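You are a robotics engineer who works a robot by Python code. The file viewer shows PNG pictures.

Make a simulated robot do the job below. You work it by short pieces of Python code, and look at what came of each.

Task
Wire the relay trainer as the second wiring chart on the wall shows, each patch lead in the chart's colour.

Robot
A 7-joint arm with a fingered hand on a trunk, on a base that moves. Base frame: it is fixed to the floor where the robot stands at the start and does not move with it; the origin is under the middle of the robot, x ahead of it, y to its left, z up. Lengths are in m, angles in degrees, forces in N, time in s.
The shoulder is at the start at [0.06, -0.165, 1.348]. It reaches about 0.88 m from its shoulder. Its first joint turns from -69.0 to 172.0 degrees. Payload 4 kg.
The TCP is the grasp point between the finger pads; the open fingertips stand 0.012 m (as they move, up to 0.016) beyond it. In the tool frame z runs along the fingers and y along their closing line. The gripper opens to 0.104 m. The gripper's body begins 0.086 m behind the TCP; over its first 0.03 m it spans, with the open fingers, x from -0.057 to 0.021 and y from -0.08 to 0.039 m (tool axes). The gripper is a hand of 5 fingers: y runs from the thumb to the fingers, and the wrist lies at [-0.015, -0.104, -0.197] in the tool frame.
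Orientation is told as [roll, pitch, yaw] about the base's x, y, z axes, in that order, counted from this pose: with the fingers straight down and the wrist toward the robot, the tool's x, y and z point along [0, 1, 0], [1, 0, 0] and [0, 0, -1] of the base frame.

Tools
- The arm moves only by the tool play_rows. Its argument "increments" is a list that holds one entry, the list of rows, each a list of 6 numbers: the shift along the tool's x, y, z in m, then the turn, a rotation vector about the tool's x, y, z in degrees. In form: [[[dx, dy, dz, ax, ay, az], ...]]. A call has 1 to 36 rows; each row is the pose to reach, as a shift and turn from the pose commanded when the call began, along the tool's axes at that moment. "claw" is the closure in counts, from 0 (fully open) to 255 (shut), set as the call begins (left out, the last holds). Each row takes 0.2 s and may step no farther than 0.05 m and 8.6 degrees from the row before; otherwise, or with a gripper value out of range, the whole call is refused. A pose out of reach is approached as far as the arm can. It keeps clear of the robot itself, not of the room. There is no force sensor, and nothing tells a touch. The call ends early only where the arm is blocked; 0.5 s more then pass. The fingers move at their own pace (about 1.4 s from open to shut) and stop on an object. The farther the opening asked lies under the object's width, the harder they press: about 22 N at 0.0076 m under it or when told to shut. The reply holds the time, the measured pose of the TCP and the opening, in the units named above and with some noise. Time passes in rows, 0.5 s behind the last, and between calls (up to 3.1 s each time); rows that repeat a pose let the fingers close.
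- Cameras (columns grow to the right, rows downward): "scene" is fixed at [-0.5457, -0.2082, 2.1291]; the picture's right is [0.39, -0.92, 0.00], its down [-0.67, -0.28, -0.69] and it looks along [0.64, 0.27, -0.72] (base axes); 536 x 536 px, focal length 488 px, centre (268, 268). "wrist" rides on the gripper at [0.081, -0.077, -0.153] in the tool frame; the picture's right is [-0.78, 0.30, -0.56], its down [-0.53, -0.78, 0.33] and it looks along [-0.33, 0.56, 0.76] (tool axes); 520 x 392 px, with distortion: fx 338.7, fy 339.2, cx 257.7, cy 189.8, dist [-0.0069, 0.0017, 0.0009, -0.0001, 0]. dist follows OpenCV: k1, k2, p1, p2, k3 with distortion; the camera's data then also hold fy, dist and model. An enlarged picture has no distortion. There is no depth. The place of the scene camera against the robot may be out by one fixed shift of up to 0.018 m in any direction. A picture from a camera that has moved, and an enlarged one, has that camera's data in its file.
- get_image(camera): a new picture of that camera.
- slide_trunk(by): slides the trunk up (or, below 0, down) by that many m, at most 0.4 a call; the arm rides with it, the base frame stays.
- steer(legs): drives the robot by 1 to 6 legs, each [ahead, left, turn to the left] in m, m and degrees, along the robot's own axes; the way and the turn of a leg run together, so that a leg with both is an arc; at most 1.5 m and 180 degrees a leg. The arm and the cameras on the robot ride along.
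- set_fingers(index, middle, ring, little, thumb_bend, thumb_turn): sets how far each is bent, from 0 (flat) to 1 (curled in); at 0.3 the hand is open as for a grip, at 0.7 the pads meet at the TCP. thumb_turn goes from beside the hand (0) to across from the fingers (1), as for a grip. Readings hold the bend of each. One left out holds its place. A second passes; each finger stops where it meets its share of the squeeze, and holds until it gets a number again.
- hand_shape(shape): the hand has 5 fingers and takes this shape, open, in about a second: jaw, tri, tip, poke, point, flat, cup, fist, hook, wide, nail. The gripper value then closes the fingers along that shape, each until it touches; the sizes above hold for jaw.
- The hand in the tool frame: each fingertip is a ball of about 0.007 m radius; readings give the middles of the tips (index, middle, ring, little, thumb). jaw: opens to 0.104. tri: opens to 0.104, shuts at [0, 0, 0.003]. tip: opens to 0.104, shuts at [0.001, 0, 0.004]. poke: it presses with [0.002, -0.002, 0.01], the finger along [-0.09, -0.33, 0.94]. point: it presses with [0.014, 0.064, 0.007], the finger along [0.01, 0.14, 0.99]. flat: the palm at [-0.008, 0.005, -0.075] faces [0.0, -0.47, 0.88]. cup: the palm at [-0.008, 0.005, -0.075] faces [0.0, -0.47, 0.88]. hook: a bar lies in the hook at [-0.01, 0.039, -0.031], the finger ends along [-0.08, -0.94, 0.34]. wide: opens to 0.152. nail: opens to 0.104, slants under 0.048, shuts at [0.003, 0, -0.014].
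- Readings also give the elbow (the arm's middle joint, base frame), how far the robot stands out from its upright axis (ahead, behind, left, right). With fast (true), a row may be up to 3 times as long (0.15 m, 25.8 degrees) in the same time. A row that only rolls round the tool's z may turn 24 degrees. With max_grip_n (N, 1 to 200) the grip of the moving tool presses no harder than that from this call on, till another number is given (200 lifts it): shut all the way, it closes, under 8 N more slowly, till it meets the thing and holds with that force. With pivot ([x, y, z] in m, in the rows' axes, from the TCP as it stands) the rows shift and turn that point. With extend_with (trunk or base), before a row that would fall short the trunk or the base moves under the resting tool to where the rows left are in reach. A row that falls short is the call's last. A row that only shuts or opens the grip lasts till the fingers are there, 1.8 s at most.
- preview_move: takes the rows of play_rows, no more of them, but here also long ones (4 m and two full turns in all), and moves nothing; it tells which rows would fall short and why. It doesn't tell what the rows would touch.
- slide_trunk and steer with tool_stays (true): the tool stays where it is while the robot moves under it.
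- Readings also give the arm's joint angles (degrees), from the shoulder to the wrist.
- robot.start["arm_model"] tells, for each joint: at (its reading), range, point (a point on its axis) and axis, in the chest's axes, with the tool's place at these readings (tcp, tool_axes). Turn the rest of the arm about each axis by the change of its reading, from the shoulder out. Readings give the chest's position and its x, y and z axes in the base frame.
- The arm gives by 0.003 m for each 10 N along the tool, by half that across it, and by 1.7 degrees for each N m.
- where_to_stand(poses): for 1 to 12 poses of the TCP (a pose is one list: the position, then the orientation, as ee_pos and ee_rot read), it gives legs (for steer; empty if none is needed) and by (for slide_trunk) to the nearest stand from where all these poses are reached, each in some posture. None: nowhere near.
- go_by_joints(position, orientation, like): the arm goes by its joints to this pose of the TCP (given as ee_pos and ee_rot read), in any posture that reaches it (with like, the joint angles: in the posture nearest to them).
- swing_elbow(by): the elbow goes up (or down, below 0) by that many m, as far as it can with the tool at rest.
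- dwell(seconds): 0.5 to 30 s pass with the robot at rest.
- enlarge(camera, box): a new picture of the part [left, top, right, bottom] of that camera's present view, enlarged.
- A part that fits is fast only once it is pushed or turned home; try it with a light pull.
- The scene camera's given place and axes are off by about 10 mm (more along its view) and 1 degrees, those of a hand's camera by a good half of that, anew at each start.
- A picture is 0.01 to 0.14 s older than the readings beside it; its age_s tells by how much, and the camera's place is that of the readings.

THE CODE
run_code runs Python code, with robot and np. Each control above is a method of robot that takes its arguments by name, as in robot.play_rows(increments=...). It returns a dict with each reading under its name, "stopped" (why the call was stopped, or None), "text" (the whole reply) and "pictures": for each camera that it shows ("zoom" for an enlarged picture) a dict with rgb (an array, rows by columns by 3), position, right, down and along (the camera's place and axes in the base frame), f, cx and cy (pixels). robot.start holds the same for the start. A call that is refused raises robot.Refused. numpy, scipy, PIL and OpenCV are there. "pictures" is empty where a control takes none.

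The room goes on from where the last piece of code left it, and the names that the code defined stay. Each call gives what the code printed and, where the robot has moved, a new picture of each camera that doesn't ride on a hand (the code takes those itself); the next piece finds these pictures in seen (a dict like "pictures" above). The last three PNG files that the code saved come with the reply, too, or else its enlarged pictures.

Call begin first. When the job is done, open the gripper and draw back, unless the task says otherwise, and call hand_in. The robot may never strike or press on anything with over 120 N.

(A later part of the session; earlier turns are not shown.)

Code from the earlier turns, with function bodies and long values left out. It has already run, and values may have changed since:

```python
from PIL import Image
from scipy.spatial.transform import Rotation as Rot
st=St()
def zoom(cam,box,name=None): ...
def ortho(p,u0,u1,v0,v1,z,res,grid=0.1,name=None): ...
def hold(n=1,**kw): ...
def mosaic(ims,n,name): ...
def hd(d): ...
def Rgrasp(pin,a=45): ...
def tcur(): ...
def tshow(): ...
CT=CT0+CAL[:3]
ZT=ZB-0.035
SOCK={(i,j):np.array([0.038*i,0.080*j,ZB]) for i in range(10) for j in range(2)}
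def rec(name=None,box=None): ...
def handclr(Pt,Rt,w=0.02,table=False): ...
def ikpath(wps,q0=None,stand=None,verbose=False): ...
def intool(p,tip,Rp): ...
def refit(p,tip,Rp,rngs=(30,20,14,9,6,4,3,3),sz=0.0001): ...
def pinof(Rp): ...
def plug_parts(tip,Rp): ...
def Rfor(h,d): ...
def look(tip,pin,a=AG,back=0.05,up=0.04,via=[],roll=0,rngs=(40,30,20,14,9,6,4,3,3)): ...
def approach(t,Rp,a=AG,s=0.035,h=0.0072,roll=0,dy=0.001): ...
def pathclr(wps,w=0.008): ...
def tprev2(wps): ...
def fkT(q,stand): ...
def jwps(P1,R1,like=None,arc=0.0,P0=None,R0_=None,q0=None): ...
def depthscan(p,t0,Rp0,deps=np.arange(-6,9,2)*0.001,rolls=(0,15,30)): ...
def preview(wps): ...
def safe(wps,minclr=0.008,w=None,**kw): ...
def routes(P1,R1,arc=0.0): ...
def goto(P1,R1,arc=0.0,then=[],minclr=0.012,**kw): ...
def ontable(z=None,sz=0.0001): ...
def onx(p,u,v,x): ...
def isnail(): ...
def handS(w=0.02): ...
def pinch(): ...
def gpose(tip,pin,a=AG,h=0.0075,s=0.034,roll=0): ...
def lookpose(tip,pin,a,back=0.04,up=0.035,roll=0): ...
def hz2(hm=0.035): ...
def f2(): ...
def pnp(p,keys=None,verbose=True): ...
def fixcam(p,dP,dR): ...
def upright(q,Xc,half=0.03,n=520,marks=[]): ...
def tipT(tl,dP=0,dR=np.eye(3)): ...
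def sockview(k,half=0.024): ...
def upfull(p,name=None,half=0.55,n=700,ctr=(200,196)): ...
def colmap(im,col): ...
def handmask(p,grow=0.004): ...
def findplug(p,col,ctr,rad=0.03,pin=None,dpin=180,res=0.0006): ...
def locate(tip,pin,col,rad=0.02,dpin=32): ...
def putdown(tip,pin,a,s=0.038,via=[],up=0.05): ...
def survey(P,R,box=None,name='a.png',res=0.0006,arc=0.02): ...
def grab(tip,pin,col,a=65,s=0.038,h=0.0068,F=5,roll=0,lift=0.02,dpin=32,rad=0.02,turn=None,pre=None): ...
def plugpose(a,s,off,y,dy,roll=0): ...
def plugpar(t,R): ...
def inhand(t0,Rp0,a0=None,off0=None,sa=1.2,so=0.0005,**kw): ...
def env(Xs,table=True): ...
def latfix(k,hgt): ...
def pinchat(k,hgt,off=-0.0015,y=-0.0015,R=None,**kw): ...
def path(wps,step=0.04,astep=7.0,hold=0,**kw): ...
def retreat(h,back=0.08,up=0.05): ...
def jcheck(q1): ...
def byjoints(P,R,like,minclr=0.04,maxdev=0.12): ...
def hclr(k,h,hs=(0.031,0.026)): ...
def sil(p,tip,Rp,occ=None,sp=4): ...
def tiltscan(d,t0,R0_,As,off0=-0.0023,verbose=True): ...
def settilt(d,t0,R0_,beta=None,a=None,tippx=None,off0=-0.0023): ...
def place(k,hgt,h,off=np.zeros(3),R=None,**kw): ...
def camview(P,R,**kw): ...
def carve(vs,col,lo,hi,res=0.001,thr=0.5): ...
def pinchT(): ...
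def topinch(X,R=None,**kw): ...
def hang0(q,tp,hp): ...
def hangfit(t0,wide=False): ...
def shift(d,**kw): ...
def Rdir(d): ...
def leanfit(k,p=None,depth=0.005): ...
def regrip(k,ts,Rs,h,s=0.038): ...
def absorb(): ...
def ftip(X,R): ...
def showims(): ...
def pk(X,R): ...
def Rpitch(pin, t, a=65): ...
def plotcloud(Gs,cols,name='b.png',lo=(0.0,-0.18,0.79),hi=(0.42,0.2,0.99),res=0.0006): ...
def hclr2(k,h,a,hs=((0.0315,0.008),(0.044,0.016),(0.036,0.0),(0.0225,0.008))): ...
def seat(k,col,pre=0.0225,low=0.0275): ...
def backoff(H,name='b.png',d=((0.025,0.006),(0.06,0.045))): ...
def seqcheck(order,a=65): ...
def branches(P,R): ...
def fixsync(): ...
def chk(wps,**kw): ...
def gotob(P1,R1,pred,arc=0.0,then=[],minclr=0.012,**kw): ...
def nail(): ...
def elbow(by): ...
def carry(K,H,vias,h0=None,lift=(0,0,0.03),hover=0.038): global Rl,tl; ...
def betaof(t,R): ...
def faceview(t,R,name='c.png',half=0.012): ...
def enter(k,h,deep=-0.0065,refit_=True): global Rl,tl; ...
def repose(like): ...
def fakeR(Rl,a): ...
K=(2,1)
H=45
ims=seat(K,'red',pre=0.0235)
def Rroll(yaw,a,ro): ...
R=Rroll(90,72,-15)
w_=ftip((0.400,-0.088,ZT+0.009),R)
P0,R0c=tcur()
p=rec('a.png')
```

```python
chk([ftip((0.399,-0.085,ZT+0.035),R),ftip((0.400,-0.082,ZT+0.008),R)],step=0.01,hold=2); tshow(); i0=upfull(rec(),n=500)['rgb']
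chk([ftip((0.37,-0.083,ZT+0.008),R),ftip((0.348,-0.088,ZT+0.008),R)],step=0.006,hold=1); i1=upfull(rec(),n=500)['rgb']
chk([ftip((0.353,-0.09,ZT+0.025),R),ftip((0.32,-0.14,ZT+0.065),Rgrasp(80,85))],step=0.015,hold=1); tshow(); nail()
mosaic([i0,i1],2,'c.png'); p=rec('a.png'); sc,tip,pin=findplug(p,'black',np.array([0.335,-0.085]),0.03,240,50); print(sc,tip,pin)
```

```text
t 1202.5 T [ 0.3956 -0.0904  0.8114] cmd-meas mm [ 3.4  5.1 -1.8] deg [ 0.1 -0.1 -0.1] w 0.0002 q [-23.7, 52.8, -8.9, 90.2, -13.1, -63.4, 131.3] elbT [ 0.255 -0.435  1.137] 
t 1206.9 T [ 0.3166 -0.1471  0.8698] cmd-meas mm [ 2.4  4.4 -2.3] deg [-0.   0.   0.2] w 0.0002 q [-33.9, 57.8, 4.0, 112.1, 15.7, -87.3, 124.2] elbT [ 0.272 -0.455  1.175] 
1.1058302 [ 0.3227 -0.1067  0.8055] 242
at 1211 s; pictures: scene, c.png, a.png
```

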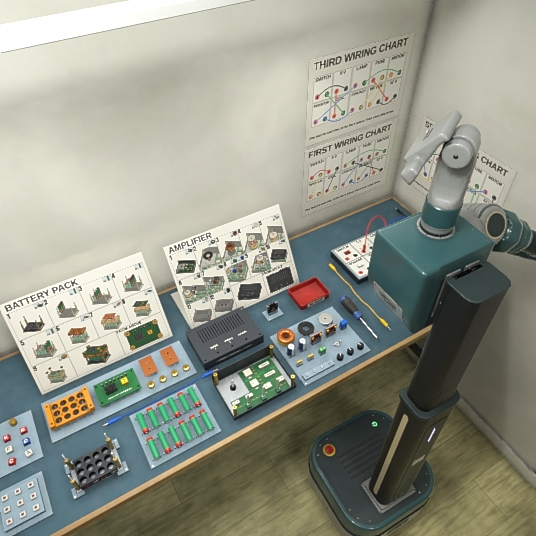

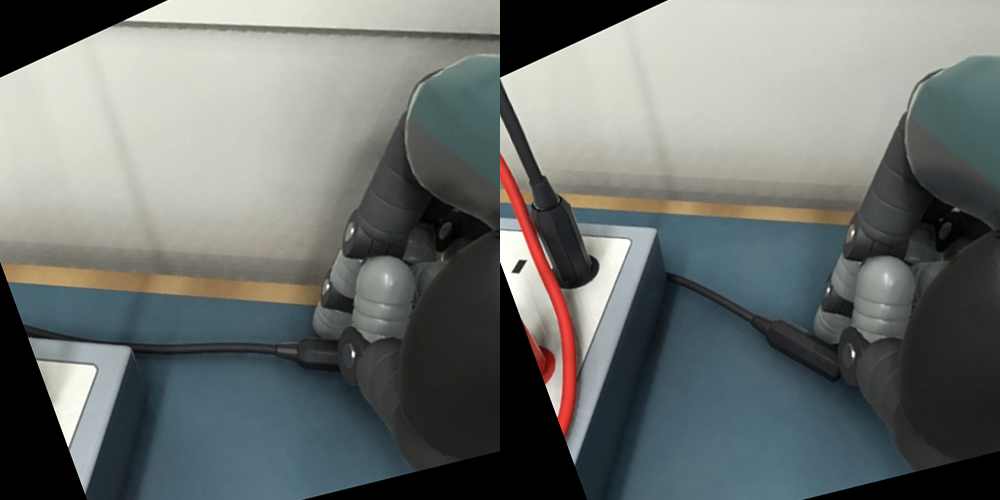

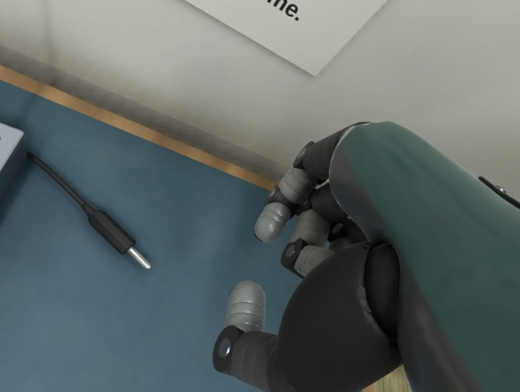

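```python
A=-105
P,R=lookpose(tip,pin,A,back=0.02,up=0.05); print(P,handclr(P,R,0.022).min(),handclr(*gpose(tip,pin,A,0.0068,0.033),0.022).min(),branches(*gpose(tip,pin,A,0.0068,0.033)))
ok=safe([(P,R)],hold=2,step=0.02); tshow()
if ok:
    st.a0=A; g=grab(tip,pin,'black',a=A,s=0.033,F=10,h=0.006); showims()
```

```text
[ 0.3195 -0.1128  0.8428] 0.06759724915936631 0.026060461915098206 [([5, -1, 43, 87, 142, 69, -94], 22), ([59, 66, -119, 87, -138, 66, -3], 25), ([-8, 47, -14, 87, 8, -84, 138], 31), ([-5, 16, 22, 87, -22, -79, 105], 35)]
t 1211.9 T [ 0.3174 -0.117   0.8447] cmd-meas mm [ 2.   4.1 -1.9] deg [ 0.3 -0.1  0.2] w 0.022 q [-20.8, 48.0, -2.1, 104.5, 7.3, -93.2, 137.1] elbT [ 0.236 -0.43   1.114] 
look 1.11 [ 0.3223 -0.1071  0.8055] -118.0 moved 0.3 {'n': 166, 'inl': 0.86, 'med': 0.23}
near [ 0.3225 -0.1072  0.8055] -118.5 {'n': 132, 'inl': 0.77, 'med': 0.33}
inhand a -104.9 s,off,y [33.5  2.4 -2. ] dy 0.022 gap 20.1 sc 0.78 {'n': 98, 'inl': 0.76, 'med': 0.35}
at 1219 s; pictures: scene, c.png
```

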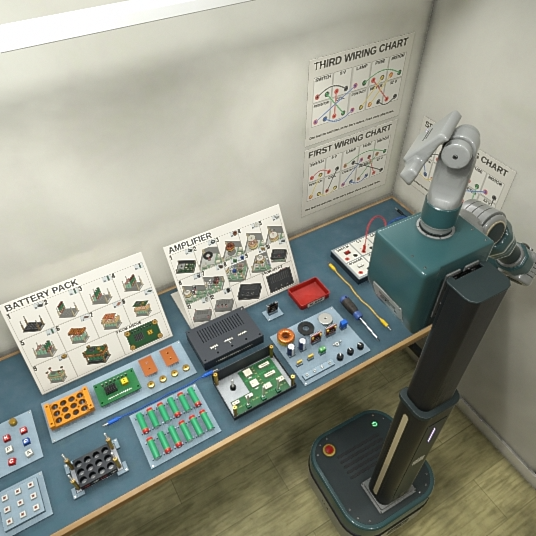

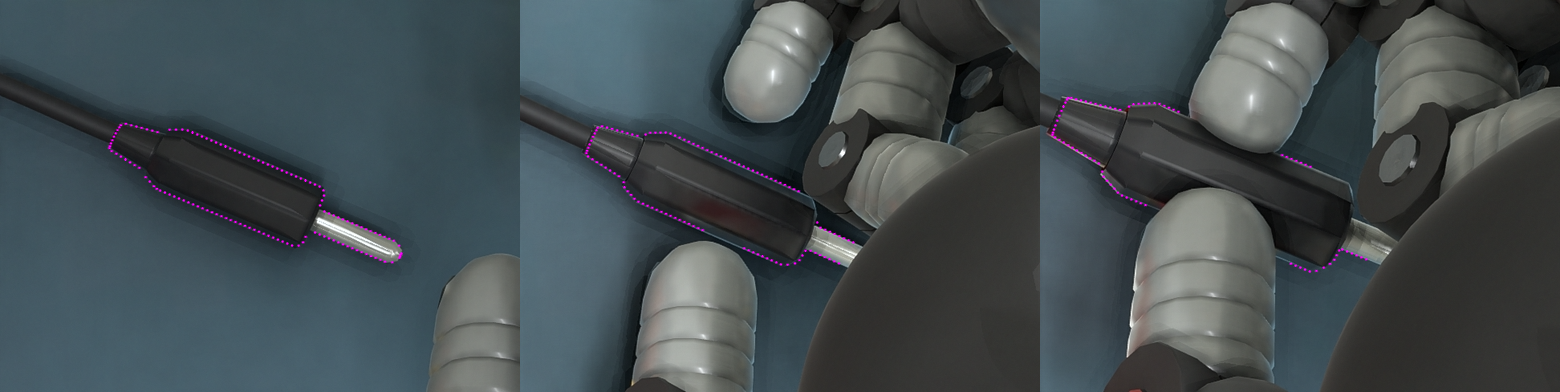

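```python
tl,Rl=g
ok=putdown(np.array([0.20,-0.175]),236,A,s=0.033,up=0.04); print(ok); tshow()
if ok:
    shift([-0.0,-0.01,0.015],hold=1); p=rec('b.png'); sc,tip,pin=findplug(p,'black',np.array([0.217,-0.15]),0.025,236,40); print(sc,tip,pin)
    P,R=lookpose(tip,pin,65,back=0.03,up=0.045); print(P,handclr(P,R,0.022).min(),branches(P,R))
    safe([(np.array([0.22,-0.14,0.90]),Rgrasp(75,90))])
    ok=goto(np.array([0.2,-0.14,0.93]),R,then=[(P+[0,0,0.03],R),(P,R)],hold=2,minclr=0.008,step=0.03); tshow(); p=rec('a.png')
```

```text
True
t 1225.6 T [ 0.2168 -0.1524  0.8356] cmd-meas mm [ 2.2  5.6 -1.8] deg [ 0.1  0.1 -0.1] w 0.023 q [-21.1, 38.4, -9.7, 113.9, -1.9, -106.0, 146.7] elbT [ 0.192 -0.446  1.08 ] 
0.65899384 [ 0.2013 -0.1647  0.8055] 228
[ 0.2417 -0.1198  0.8382] -0.0019090506137848795 [([66, 20, 128, 68, 104, 99, 39], 15), ([26, 76, -73, 68, -30, 58, 90], 56), ([-8, 64, -16, 68, 119, -71, -77], 44), ([66, 20, 128, 68, -76, -99, -141], 15)]
 route clr -0.002
 route clr -0.002
 route clr -0.002
 route clr -0.098
 route clr -0.002
NO ROUTE
t 1227.5 T [ 0.2188 -0.144   0.9022] cmd-meas mm [ 1.2  4.  -2.2] deg [ 0.5 -0.   0.2] w 0.023 q [-18.6, 50.1, -7.4, 122.5, 13.9, -113.4, 126.4] elbT [ 0.245 -0.42   1.117]
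at 1228 s; pictures: scene, b.png, a.png
```

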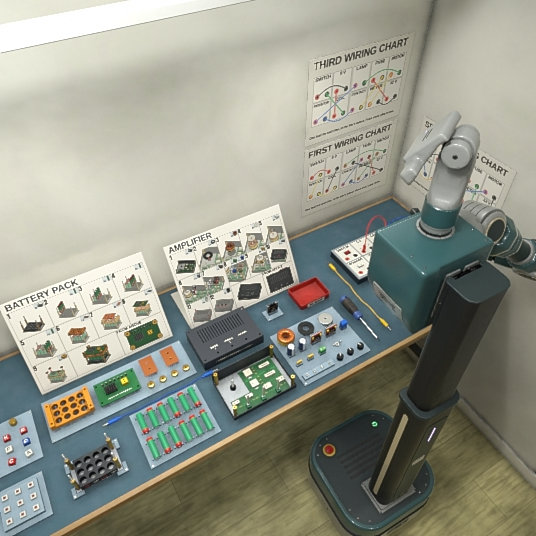

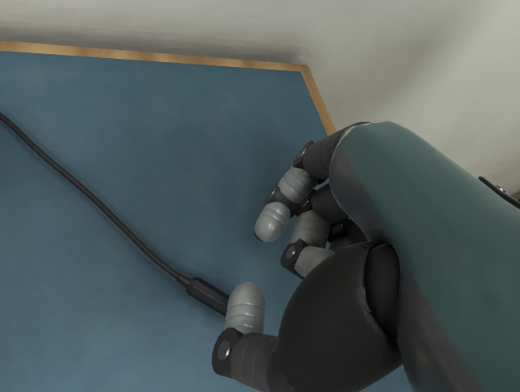

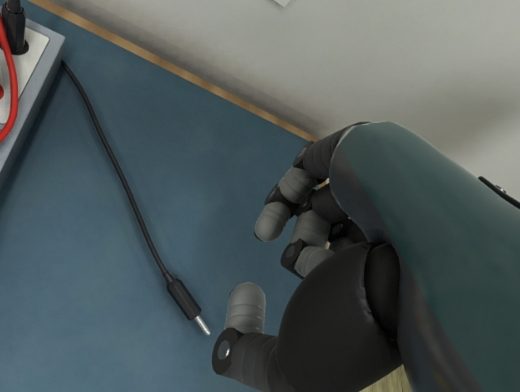

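```python
p=rec(); sc,tip,pin=findplug(p,'black',np.array([0.217,-0.15]),0.025,230,30); print(sc,tip,pin)
Pg,R=gpose(tip,pin,65,0.0068,0.038); print(handclr(Pg,R,0.022).min())
P=Pg+np.array([-0.004,0.016,0.05]); print(handclr(P,R,0.022).min())
ok=goto(np.array([0.17,-0.14,0.93]),R,then=[(P+[-0.01,0,0.03],R),(P,R)],hold=2,minclr=0.008,step=0.03); tshow(); p=rec('a.png')
if ok:
    st.a0=65; g=grab(tip,pin,'black',F=18,h=0.0066); showims()
    if g: tl,Rl=g
```

```text
1.0740442 [ 0.1935 -0.1707  0.8055] 228
0.02328834515154543
0.027288345151545434
t 1235.3 T [ 0.2106 -0.1312  0.8434] cmd-meas mm [ 2.   2.1 -0.9] deg [0.3 0.2 0.2] w 0.023 q [-18.9, 57.0, 1.4, 79.3, 106.4, -72.8, -68.0] elbT [ 0.271 -0.412  1.156] 
look 0.63 [ 0.1962 -0.1716  0.8055] -132.2 moved 1.3 {'n': 116, 'inl': 0.97, 'med': 0.11}
near [ 0.1956 -0.1722  0.8055] -132.2 {'n': 185, 'inl': 0.83, 'med': 0.24}
inhand a 65.3 s,off,y [37.9 -2.2 -2.7] dy -0.047 gap 20.8 sc 0.82 {'n': 174, 'inl': 0.85, 'med': 0.16}
at 1242 s; pictures: scene, a.png, c.png
```

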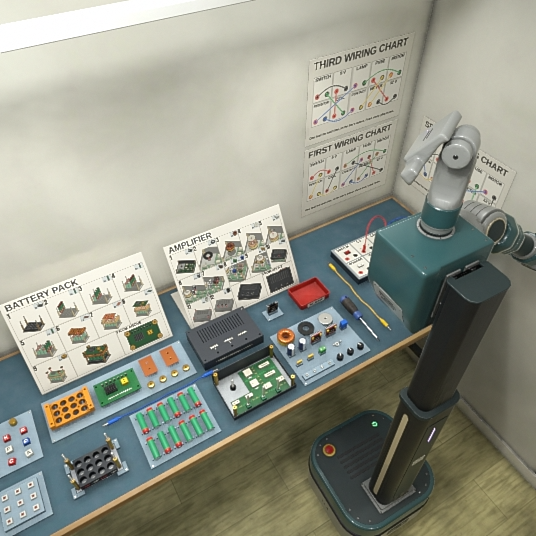

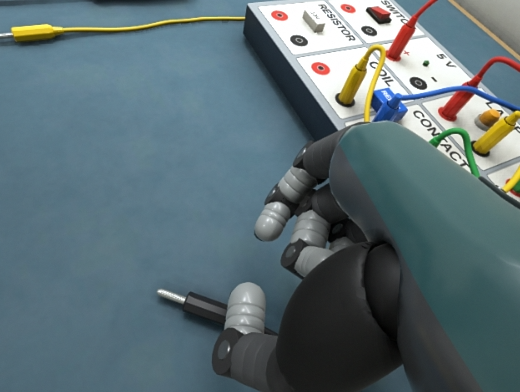

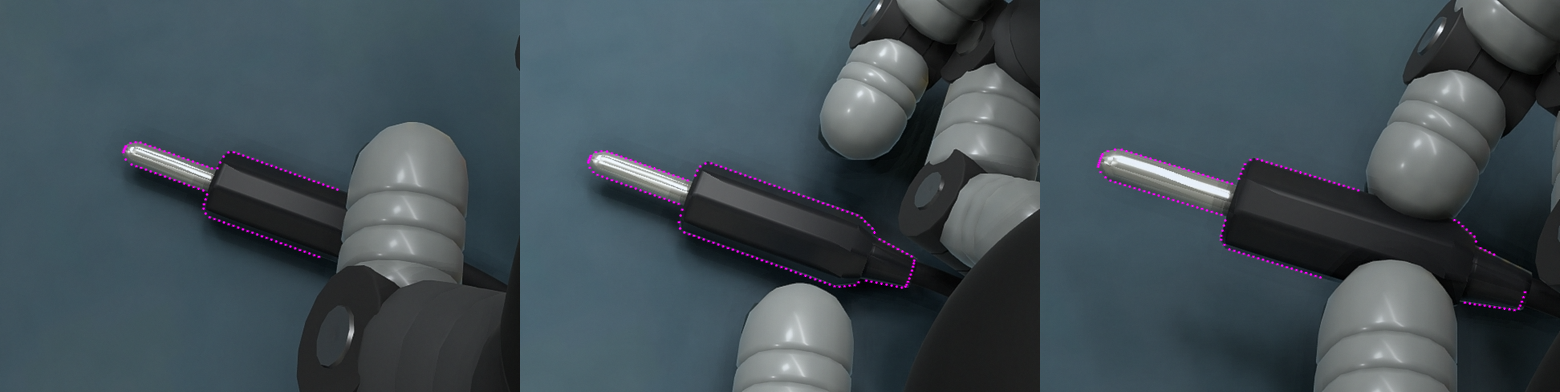

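```python
assert safe([pk((0.16,-0.18,0.825),Rpitch(220,0)),pk((0.08,-0.19,0.825),Rpitch(208,0)),pk((0.01,-0.18,0.83),Rpitch(198,0))],step=0.01,astep=4,hold=1); tshow()
tl,Rl,im=inhand(tl,Rl)
assert safe([pk((0.05,-0.16,0.87),Rpitch(205,35)),pk((0.08,-0.15,0.91),Rpitch(205,70)),pk((0.10,-0.14,0.93),Rpitch(200,80))],step=0.015,astep=5,hold=2); tshow()
p=rec('a.png'); upfull(p,'b.png'); tl,Rl,im=inhand(tl,Rl); Image.fromarray(np.array(im)).save('c.png')
```

```text
t 1247.1 T [ 0.0061 -0.1845  0.8185] cmd-meas mm [ 1.2  3.7 -2.4] deg [ 0.2 -0.   0.3] w 0.0055 q [-43.1, 39.8, -1.0, 115.1, 68.1, -34.2, -18.8] elbT [ 0.199 -0.536  1.131] 
inhand a 64.9 s,off,y [37.9 -2.4 -2.8] dy -0.056 gap 20.8 sc 0.86 {'n': 175, 'inl': 0.97, 'med': 0.12}
t 1251.9 T [ 0.1103 -0.1397  0.9264] cmd-meas mm [ 2.2  4.2 -1.5] deg [ 0.2 -0.   0.3] w 0.0055 q [-48.8, 6.6, -0.8, 134.4, -45.5, -37.7, -9.0] elbT [ 0.019 -0.606  1.096] 
inhand a 65.3 s,off,y [38.1 -2.4 -2.9] dy -0.053 gap 20.8 sc 0.8 {'n': 175, 'inl': 0.81, 'med': 0.32}
at 1252 s; pictures: scene, a.png, b.png, c.png
```

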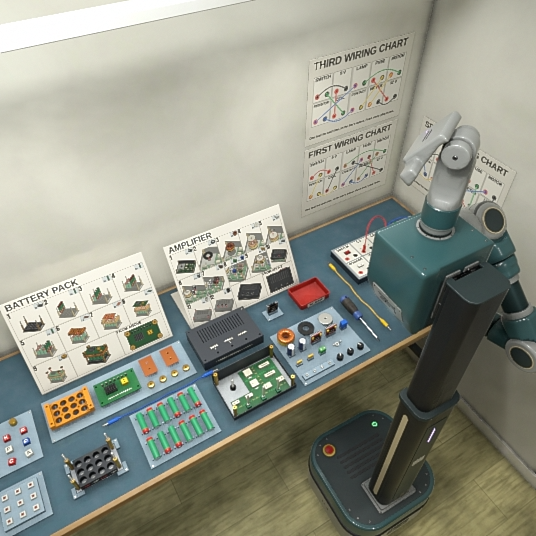

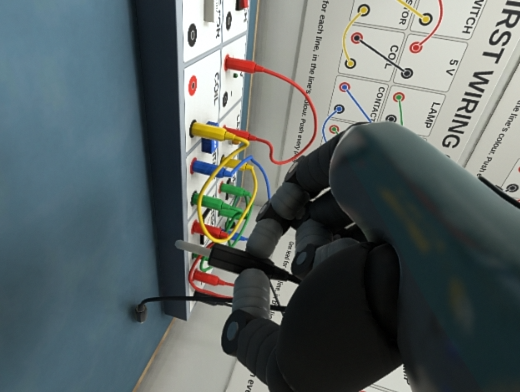

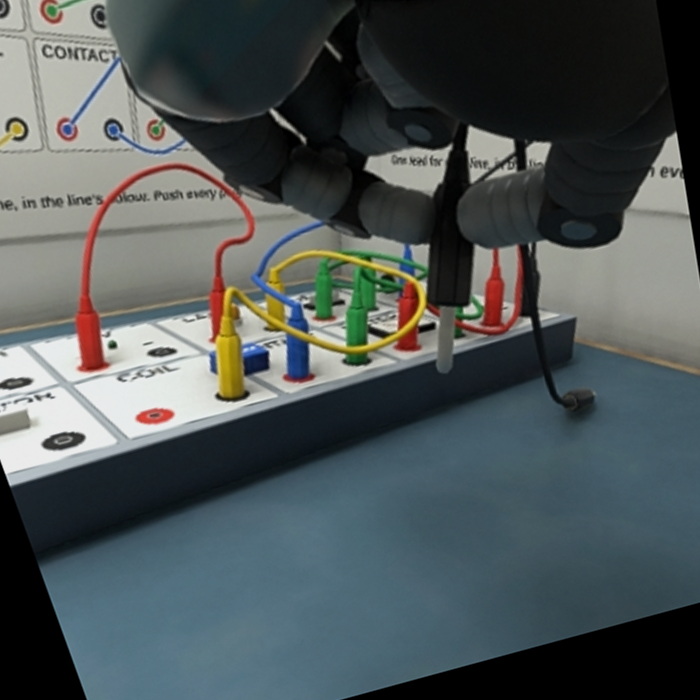

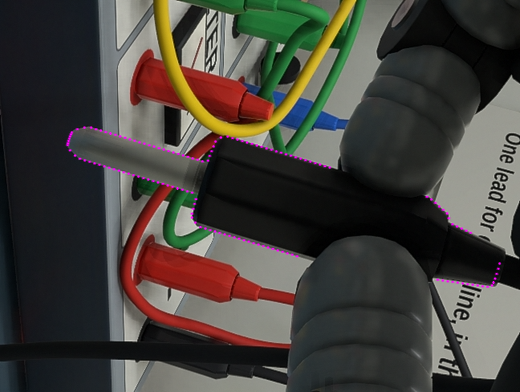

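```python
wps=[pk((0.08,-0.13,0.99),Rpitch(240,90)),pk((0.04,-0.11,1.06),Rpitch(272,90)),pk((0.0,-0.06,1.105),Rpitch(285,90)),pk((-0.01,0.03,1.11),Rpitch(275,90)),pk((-0.025,0.14,1.11),Rpitch(255,90)),pk((-0.06,0.235,1.08),Rpitch(240,90))]
print(preview(wps),pathclr(wps),ikpath(wps))
```

```text
would fall short: row 8 (row 8: joint 5 at its end (1 is at the shoulder); short by 0.042 m and 6.0 degrees; another posture of the arm reaches the last pose; with extend_with the robot looks for a place from which the rows are in reach) 0.03480298131596335 ('jump', array([ 0.0751, -0.1125,  1.0047]), array([ -61.3124,   26.1874,   19.281 ,  138.902 , -104.1122,   14.3585,   56.7615]))
at 1252 s; pictures: scene
```

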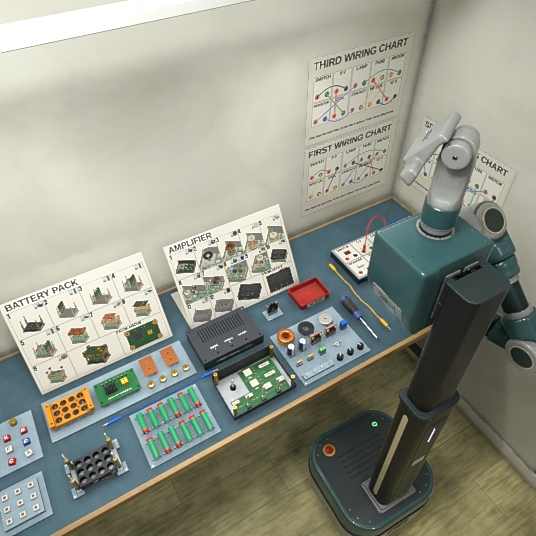

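```python
cands={}
for nm,hs in dict(a=(40,45,50,55,60),b=(55,60,60,60,60),c=(30,30,35,45,60),d=(70,75,75,70,60)).items():
    Xs=[(0.04,-0.11,0.96),(-0.01,-0.06,1.02),(-0.03,0.02,1.09),(-0.035,0.12,1.11),(-0.06,0.235,1.08)]
    w=[pk(X,Rpitch(180+h,90)) for X,h in zip(Xs,hs)]; cands[nm]=w; print(nm,preview(w)[:120],round(pathclr(w),3),ikpath(w))
```

```text
a every row is in reach 0.035 ('ok', array([ 24.,  18., -24., 103.,   5., -50., -52.]), 1, np.float64(0.035))
b would fall short: row 4 (row 4: joint 4 at its end (1 is at the shoulder); short by 0.084 m and 0.0 degrees; another pos 0.035 ('no ik', array([-0.013 , -0.0079,  1.0522]))
c every row is in reach 0.035 ('ok', array([ 22.,  14., -20., 103.,   5., -50., -58.]), 4, np.float64(0.035))
d every row is in reach 0.035 ('ok', array([ 29.,  26., -34., 103.,   3., -49., -39.]), 2, np.float64(0.035))
at 1252 s; pictures: scene
```

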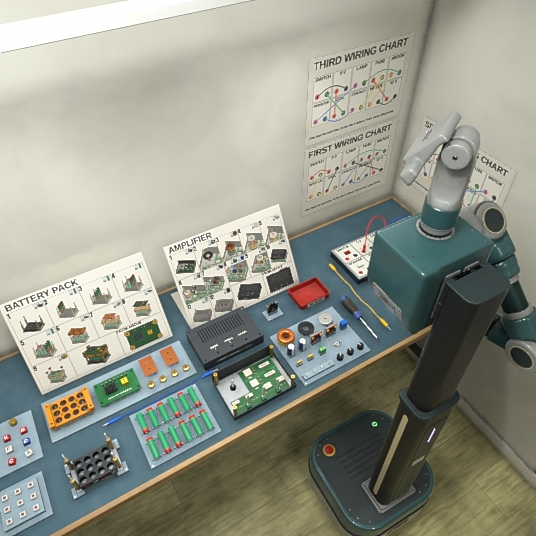

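```python
Xs=[(0.04,-0.10,0.95),(-0.015,-0.045,1.01),(-0.035,0.035,1.085),(-0.04,0.12,1.11),(-0.06,0.235,1.08)]
w=[pk(X,Rpitch(180+h,90)) for X,h in zip(Xs,(28,30,35,45,60))]; print(ikpath(w))
print(safe(w[:3],step=0.012,astep=4,hold=1)); tshow(); z0=zoom('scene',[270,170,420,320])
print(safe(w[3:],step=0.012,astep=4,hold=4)); tshow(); z1=zoom('scene',[270,140,420,290]); mosaic([z0['rgb'],z1['rgb']],2,'c.png')
p=rec(); upfull(p,'a.png'); tl,Rl,im=inhand(tl,Rl); faceview(tl,Rl,'b.png')
```

```text
('ok', array([ 23.,  16., -22., 103.,   5., -50., -55.]), 7, np.float64(0.035))
True
t 1258.3 T [-0.0254  0.041   1.0817] cmd-meas mm [1.8 2.  0.5] deg [ 0.3 -0.1  0.3] w 0.0054 q [-1.5, 12.6, -30.8, 136.1, -38.2, -76.4, -33.6] elbT [ 0.049 -0.355  1.002] 
True
t 1263.0 T [-0.0534  0.2443  1.0764] cmd-meas mm [0.4 2.7 0.8] deg [ 0.3 -0.2  0.4] w 0.0053 q [25.0, 19.9, -27.3, 104.5, 3.0, -51.2, -47.3] elbT [ 0.097 -0.211  1.049] 
inhand a 65.0 s,off,y [38.4 -2.6 -2.9] dy -0.021 gap 20.8 sc 0.83 {'n': 177, 'inl': 0.81, 'med': 0.2}
at 1265 s; pictures: scene, c.png, a.png, b.png
```

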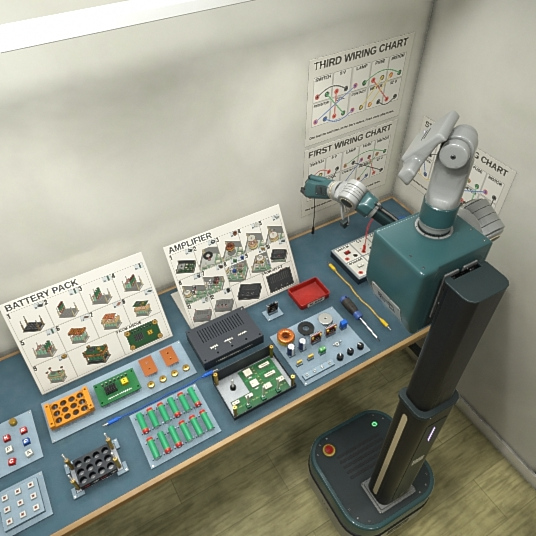

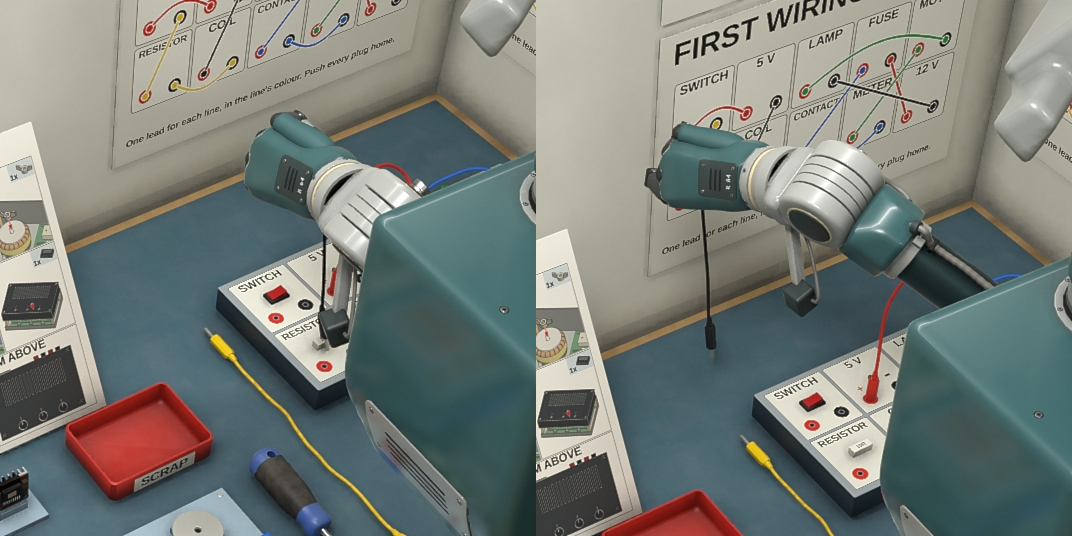

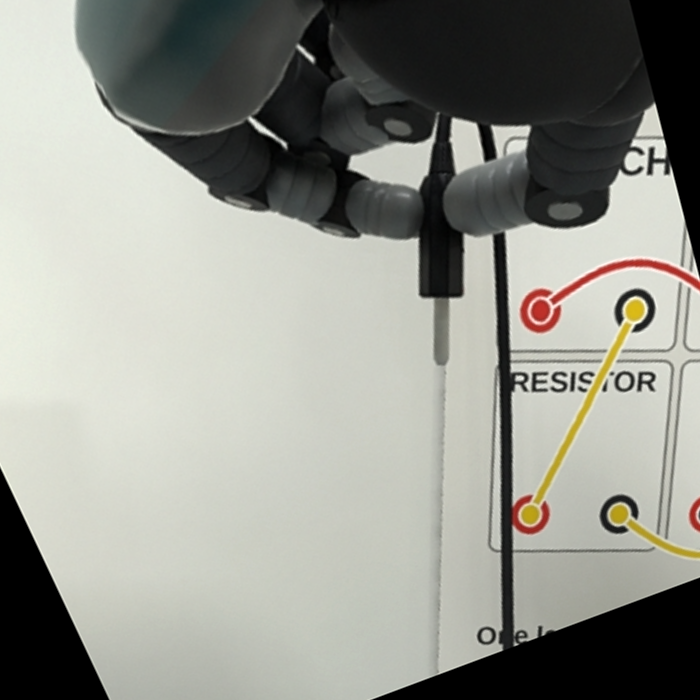

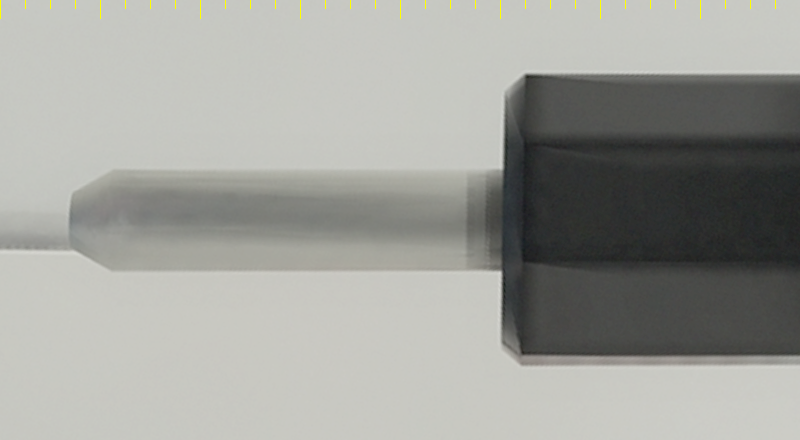

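```python
K=(3,1); tl,Rl=settilt(st.ih,tl,Rl,beta=-0.7); st.a0=plugpar(tl,Rl)[0]; Rtrue=Rl.copy(); Rl=fakeR(Rtrue,66)
print([(h,hclr(K,h).tolist()) for h in (20,25,28,30,35,40)])
wps=[pk((-0.07,0.235,1.052),Rpitch(240,90)),pk((-0.04,0.19,1.015),Rpitch(232,90)),pk((0.0,0.135,0.985),Rpitch(222,90)),pk((0.04,0.085,0.958),Rpitch(213,90)),pk((0.08,0.055,0.935),Rpitch(209,90))]
print(safe(wps,step=0.01,astep=4,hold=2)); tshow()
p=rec(); upfull(p,'a.png'); z=zoom('scene',[290,180,400,290],'c.png')
```

```text
settilt [68.5684  0.038  -0.003  -0.0027 -0.0457] beta -0.7 {'n': 177, 'inl': 0.88, 'med': 0.31}
[(20, [2.9, 13.0, 7.0]), (25, [9.0, 18.8, 12.5]), (28, [9.0, 17.5, 10.9]), (30, [8.4, 16.6, 9.9]), (35, [6.1, 14.7, 7.6]), (40, [3.9, 13.2, 5.8])]
True
t 1272.1 T [0.0893 0.0582 0.9321] cmd-meas mm [2.9 3.6 0.1] deg [-0.   0.2  0.3] w 0.0053 q [-14.3, 13.9, -11.2, 114.1, -41.8, -44.3, -18.1] elbT [ 0.061 -0.428  1.008]
at 1272 s; pictures: scene, a.png, c.png
```

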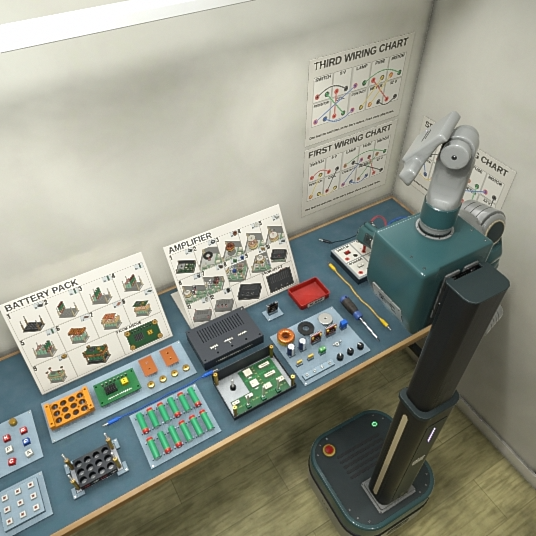

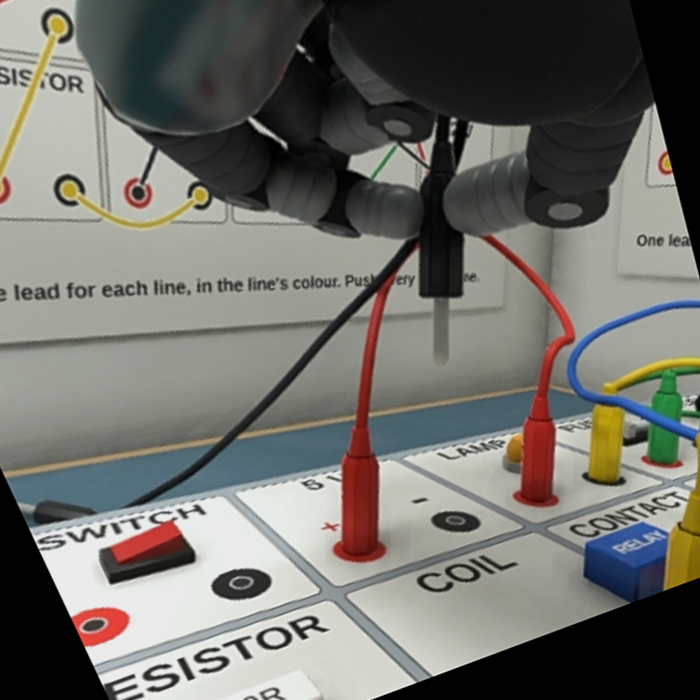

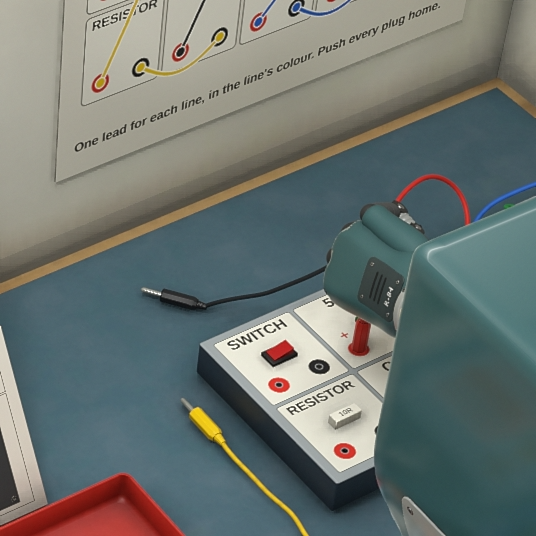

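```python
H=28; R2=Rfor(H,Rl[:,2]); assert safe([(SOCK[K]+[-0.008,-0.012,0.048]-R2@tl,R2),(SOCK[K]+[0,0,0.036]-R2@tl,R2)],step=0.008,hold=2)
p=rec(); st.dP,st.dR=pnp(p); i0=upfull(p,n=520)['rgb']
place(K,0.022,H,step=0.006,hold=2); p=rec(); st.dP,st.dR=pnp(p); i1=upfull(p,n=520)['rgb']; mosaic([i0,i1],2,'a.png'); tshow()
t2,R2_,im=inhand(tl,Rtrue); print(np.round((t2-tl)*1000,2)); Image.fromarray(np.array(im)).save('c.png'); faceview(t2,R2_,'b.png')
```

```text
pnp [(1, 1), (3, 1)] d mm [-0.6 -1.2 -0.4] deg [-0.07  0.06 -0.04] res 0.01
pnp [(1, 1), (3, 1)] d mm [-0.6 -1.2 -0.3] deg [-0.06  0.08 -0.05] res 0.01
t 1275.2 T [0.1219 0.086  0.8925] cmd-meas mm [2.6 3.8 0.6] deg [ 0.3 -0.   0.3] w 0.0053 q [-11.1, 12.4, -6.8, 102.3, -47.6, -33.9, -9.9] elbT [ 0.054 -0.41   1.005] 
inhand a 68.0 s,off,y [38.  -2.4 -2.9] dy -0.038 gap 20.8 sc 0.68 {'n': 171, 'inl': 0.71, 'med': 0.37}
[ 0.07  0.13 -0.2 ]
at 1275 s; pictures: scene, a.png, c.png, b.png
```

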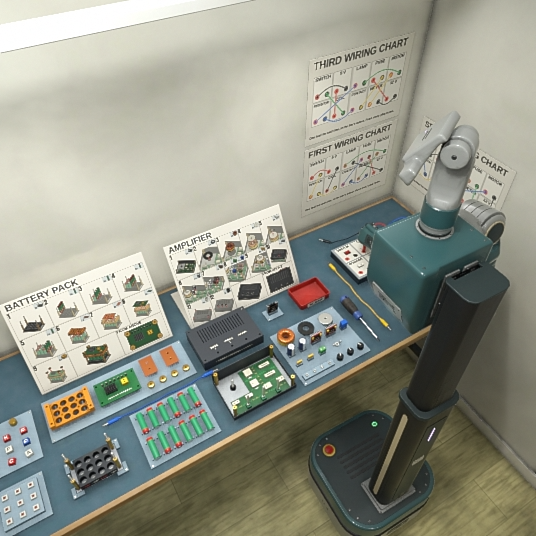

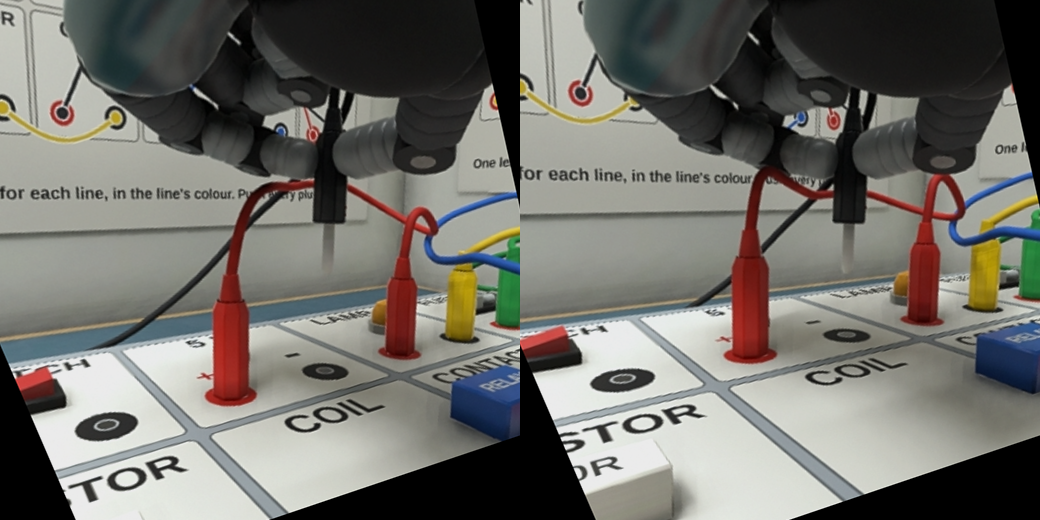

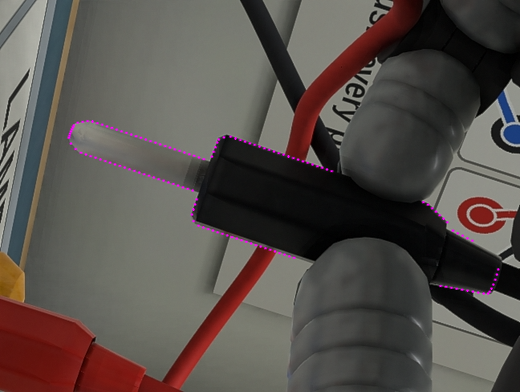

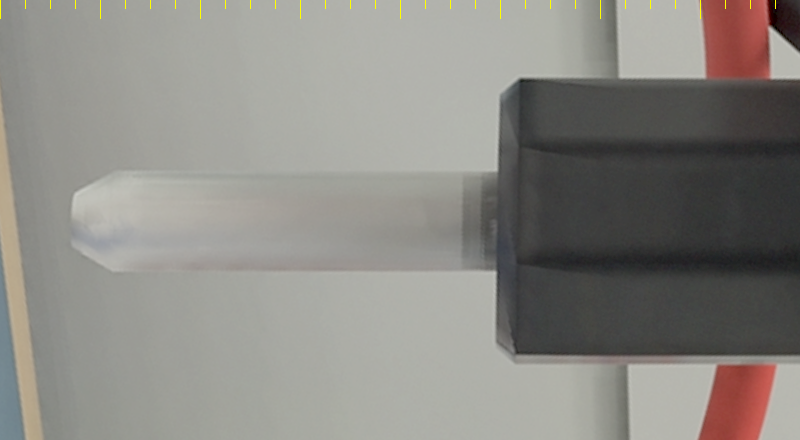

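```python
tl=t2; ims=enter(K,H,deep=-0.006,refit_=False); mosaic(ims,3,'c.png')
```

```text
pnp [(1, 1), (3, 1)] d mm [-0.4 -1.5 -0.1] deg [-0.06  0.13 -0.07] res 0.01
latfix mm [-0.29  0.2  -0.18]
t 1279.6 T [0.1239 0.0862 0.8679] cmd-meas mm [ 0.9  3.6 -3. ] deg [ 0.3 -0.1  0.5] w 0.0053 q [-10.6, 11.8, -7.1, 97.0, -54.2, -30.9, -2.9] elbT [ 0.051 -0.407  1.004]
at 1280 s; pictures: scene, c.png
```

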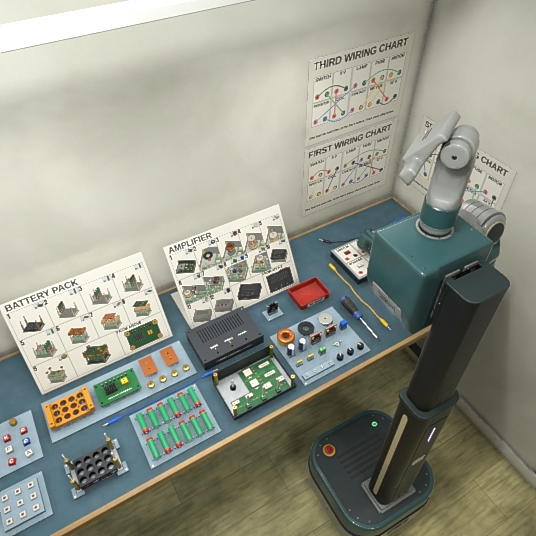

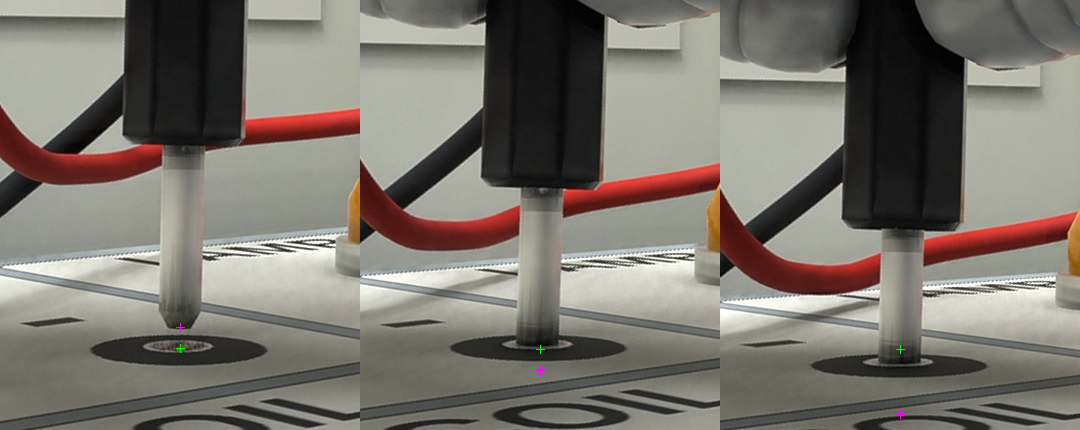

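```python
pinchat(K,0.032,off=-0.0023,y=-0.0025,step=0.002,hold=1)
ims=seat(K,'black',pre=0.0245); mosaic(ims,4,'c.png'); backoff(H,d=((0.016,0.018),(0.045,0.07)))
```

```text
0.0 [0.77, 1.0, 1.0, 1.0, 0.5, 1.0] [[3.8, 2.9, -13.8], [-8.7, -3.0, -57.7], [-25.5, -5.8, -63.9], [2.6, -8.4, -15.0]]
t 1289.2 T [0.1231 0.0846 0.869 ] cmd-meas mm [ 1.9  4.  -8.6] deg [-0.3 -0.   0.5] w 0.0 q [-10.3, 14.2, -9.3, 97.1, -54.8, -32.7, 0.3] elbT [ 0.067 -0.403  1.006]
at 1295 s; pictures: scene, c.png, b.png
```

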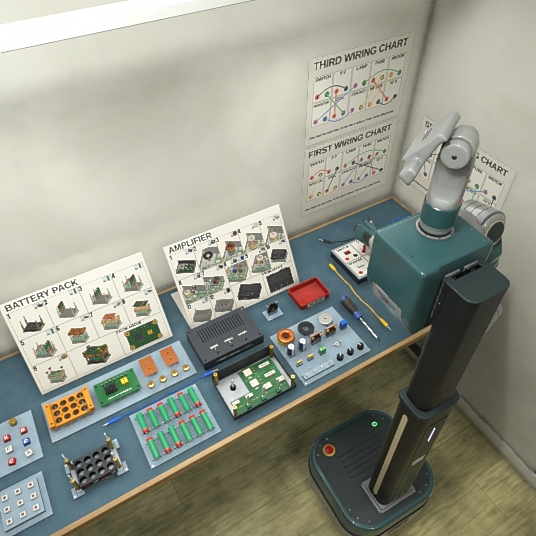

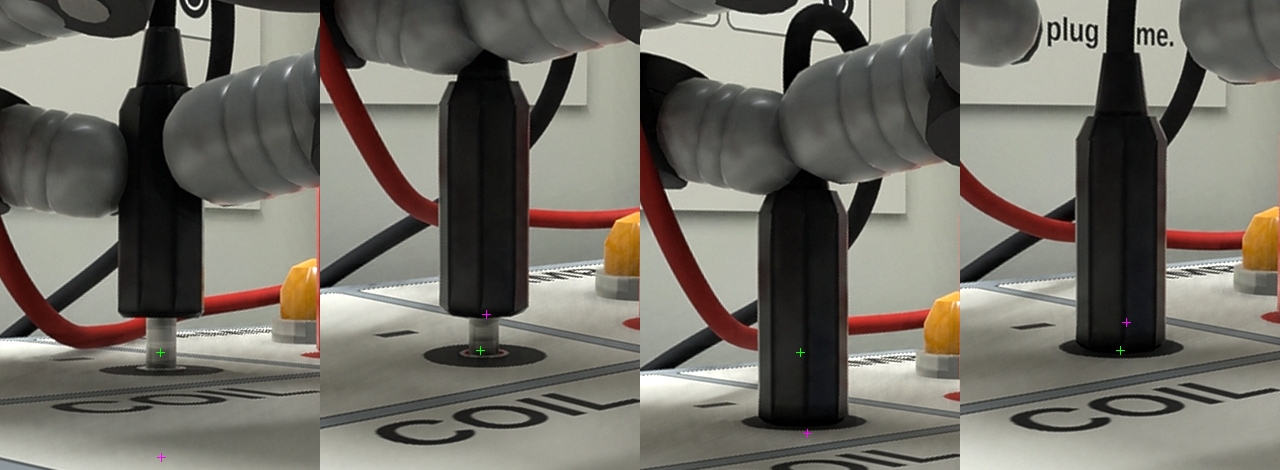

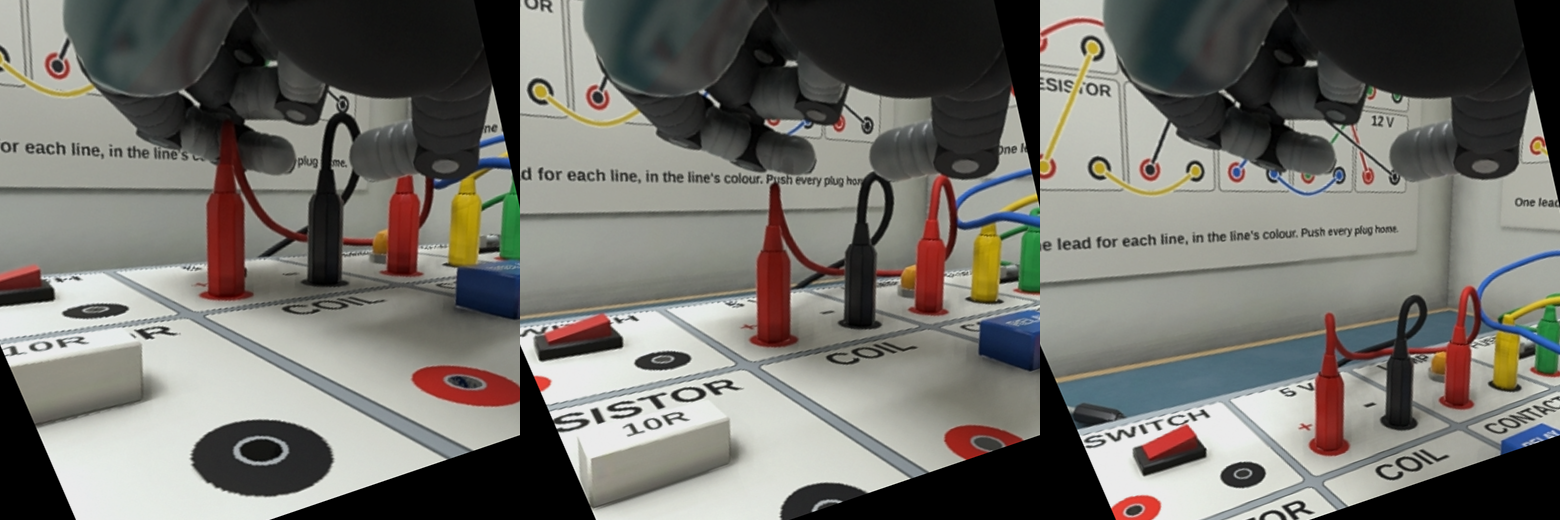

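```python
st.dP=np.zeros(3); st.dR=np.eye(3)
P0,R0c=tcur(); safe([(P0+[-0.02,0.0,0.02],R0c)],step=0.02)
tip=np.array([-0.035,0.245,ZT+0.0055]); pin=132
P,R=lookpose(tip,pin,65,back=0.035,up=0.06); print(P,handclr(P,R,0.022).min())
ok=goto(P+[0.01,0,0.06],R,then=[(P,R)],hold=2,minclr=0.008,step=0.03,arc=0.02); tshow(); p=rec('a.png'); sc,tip,pin=findplug(p,'black',tip-0.03*hd(pin),0.035,pin,40); print(sc,tip,pin)
print(handclr(*gpose(tip,pin,65,0.0068,0.038),0.022).min())
```

```text
[0.0088 0.1964 0.8532] 0.03221054538186763
t 1301.1 T [0.0074 0.1945 0.8529] cmd-meas mm [1.3 1.9 0.3] deg [ 0.2  0.2 -0. ] w 0.0209 q [14.2, 11.6, -14.4, 84.4, -9.6, -58.5, 73.6] elbT [ 0.054 -0.264  1.016] 
1.0240221 [-0.0096  0.2465  0.8055] 128
0.01364726504363143
at 1301 s; pictures: scene, a.png
```

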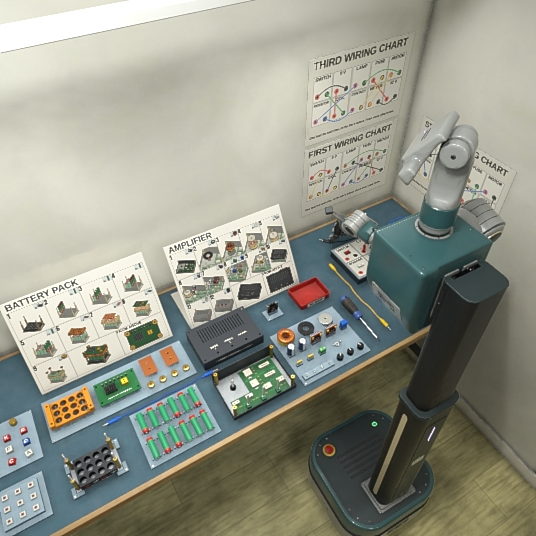

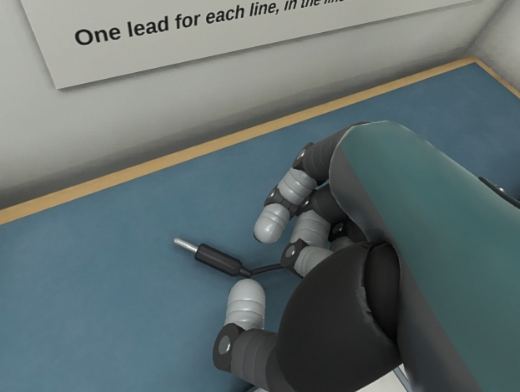

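```python
t_,Rp_,im0=locate(tip,pin,'black'); P,R=gpose(t_,pinof(Rp_),65,0.0066,0.038); P=P+R@[0,0.001,0]
assert st.okloc and safe([(P+[0,0,0.025],R),(P+[0,0,0.004],R)],minclr=0.001,step=0.012,hold=2)
Pc,Rc=tcur(); tt,RR=Rc.T@(t_-Pc),Rc.T@Rp_; print('beta on table',betaof(tt,RR)); faceview(tt,RR,'a.png')
st.a0=65; g=grab(t_,pinof(Rp_),'black',F=16,h=0.0066,pre=(t_,Rp_)); showims()
if g: tl,Rl=g; print(betaof(tl,Rl)); faceview(tl,Rl,'b.png')
```

```text
look 1.02 [-0.0091  0.2461  0.8056] 126.5 moved 0.9 {'n': 152, 'inl': 0.93, 'med': 0.09}
beta on table -4.564169882670816
near [-0.0089  0.2474  0.8056] 126.8 {'n': 163, 'inl': 0.87, 'med': 0.15}
inhand a 64.6 s,off,y [36.5 -2.4 -2.5] dy -0.1 gap 21.2 sc 0.81 {'n': 164, 'inl': 0.96, 'med': 0.13}
-2.5318970118725765
at 1309 s; pictures: scene, a.png, c.png, b.png
```

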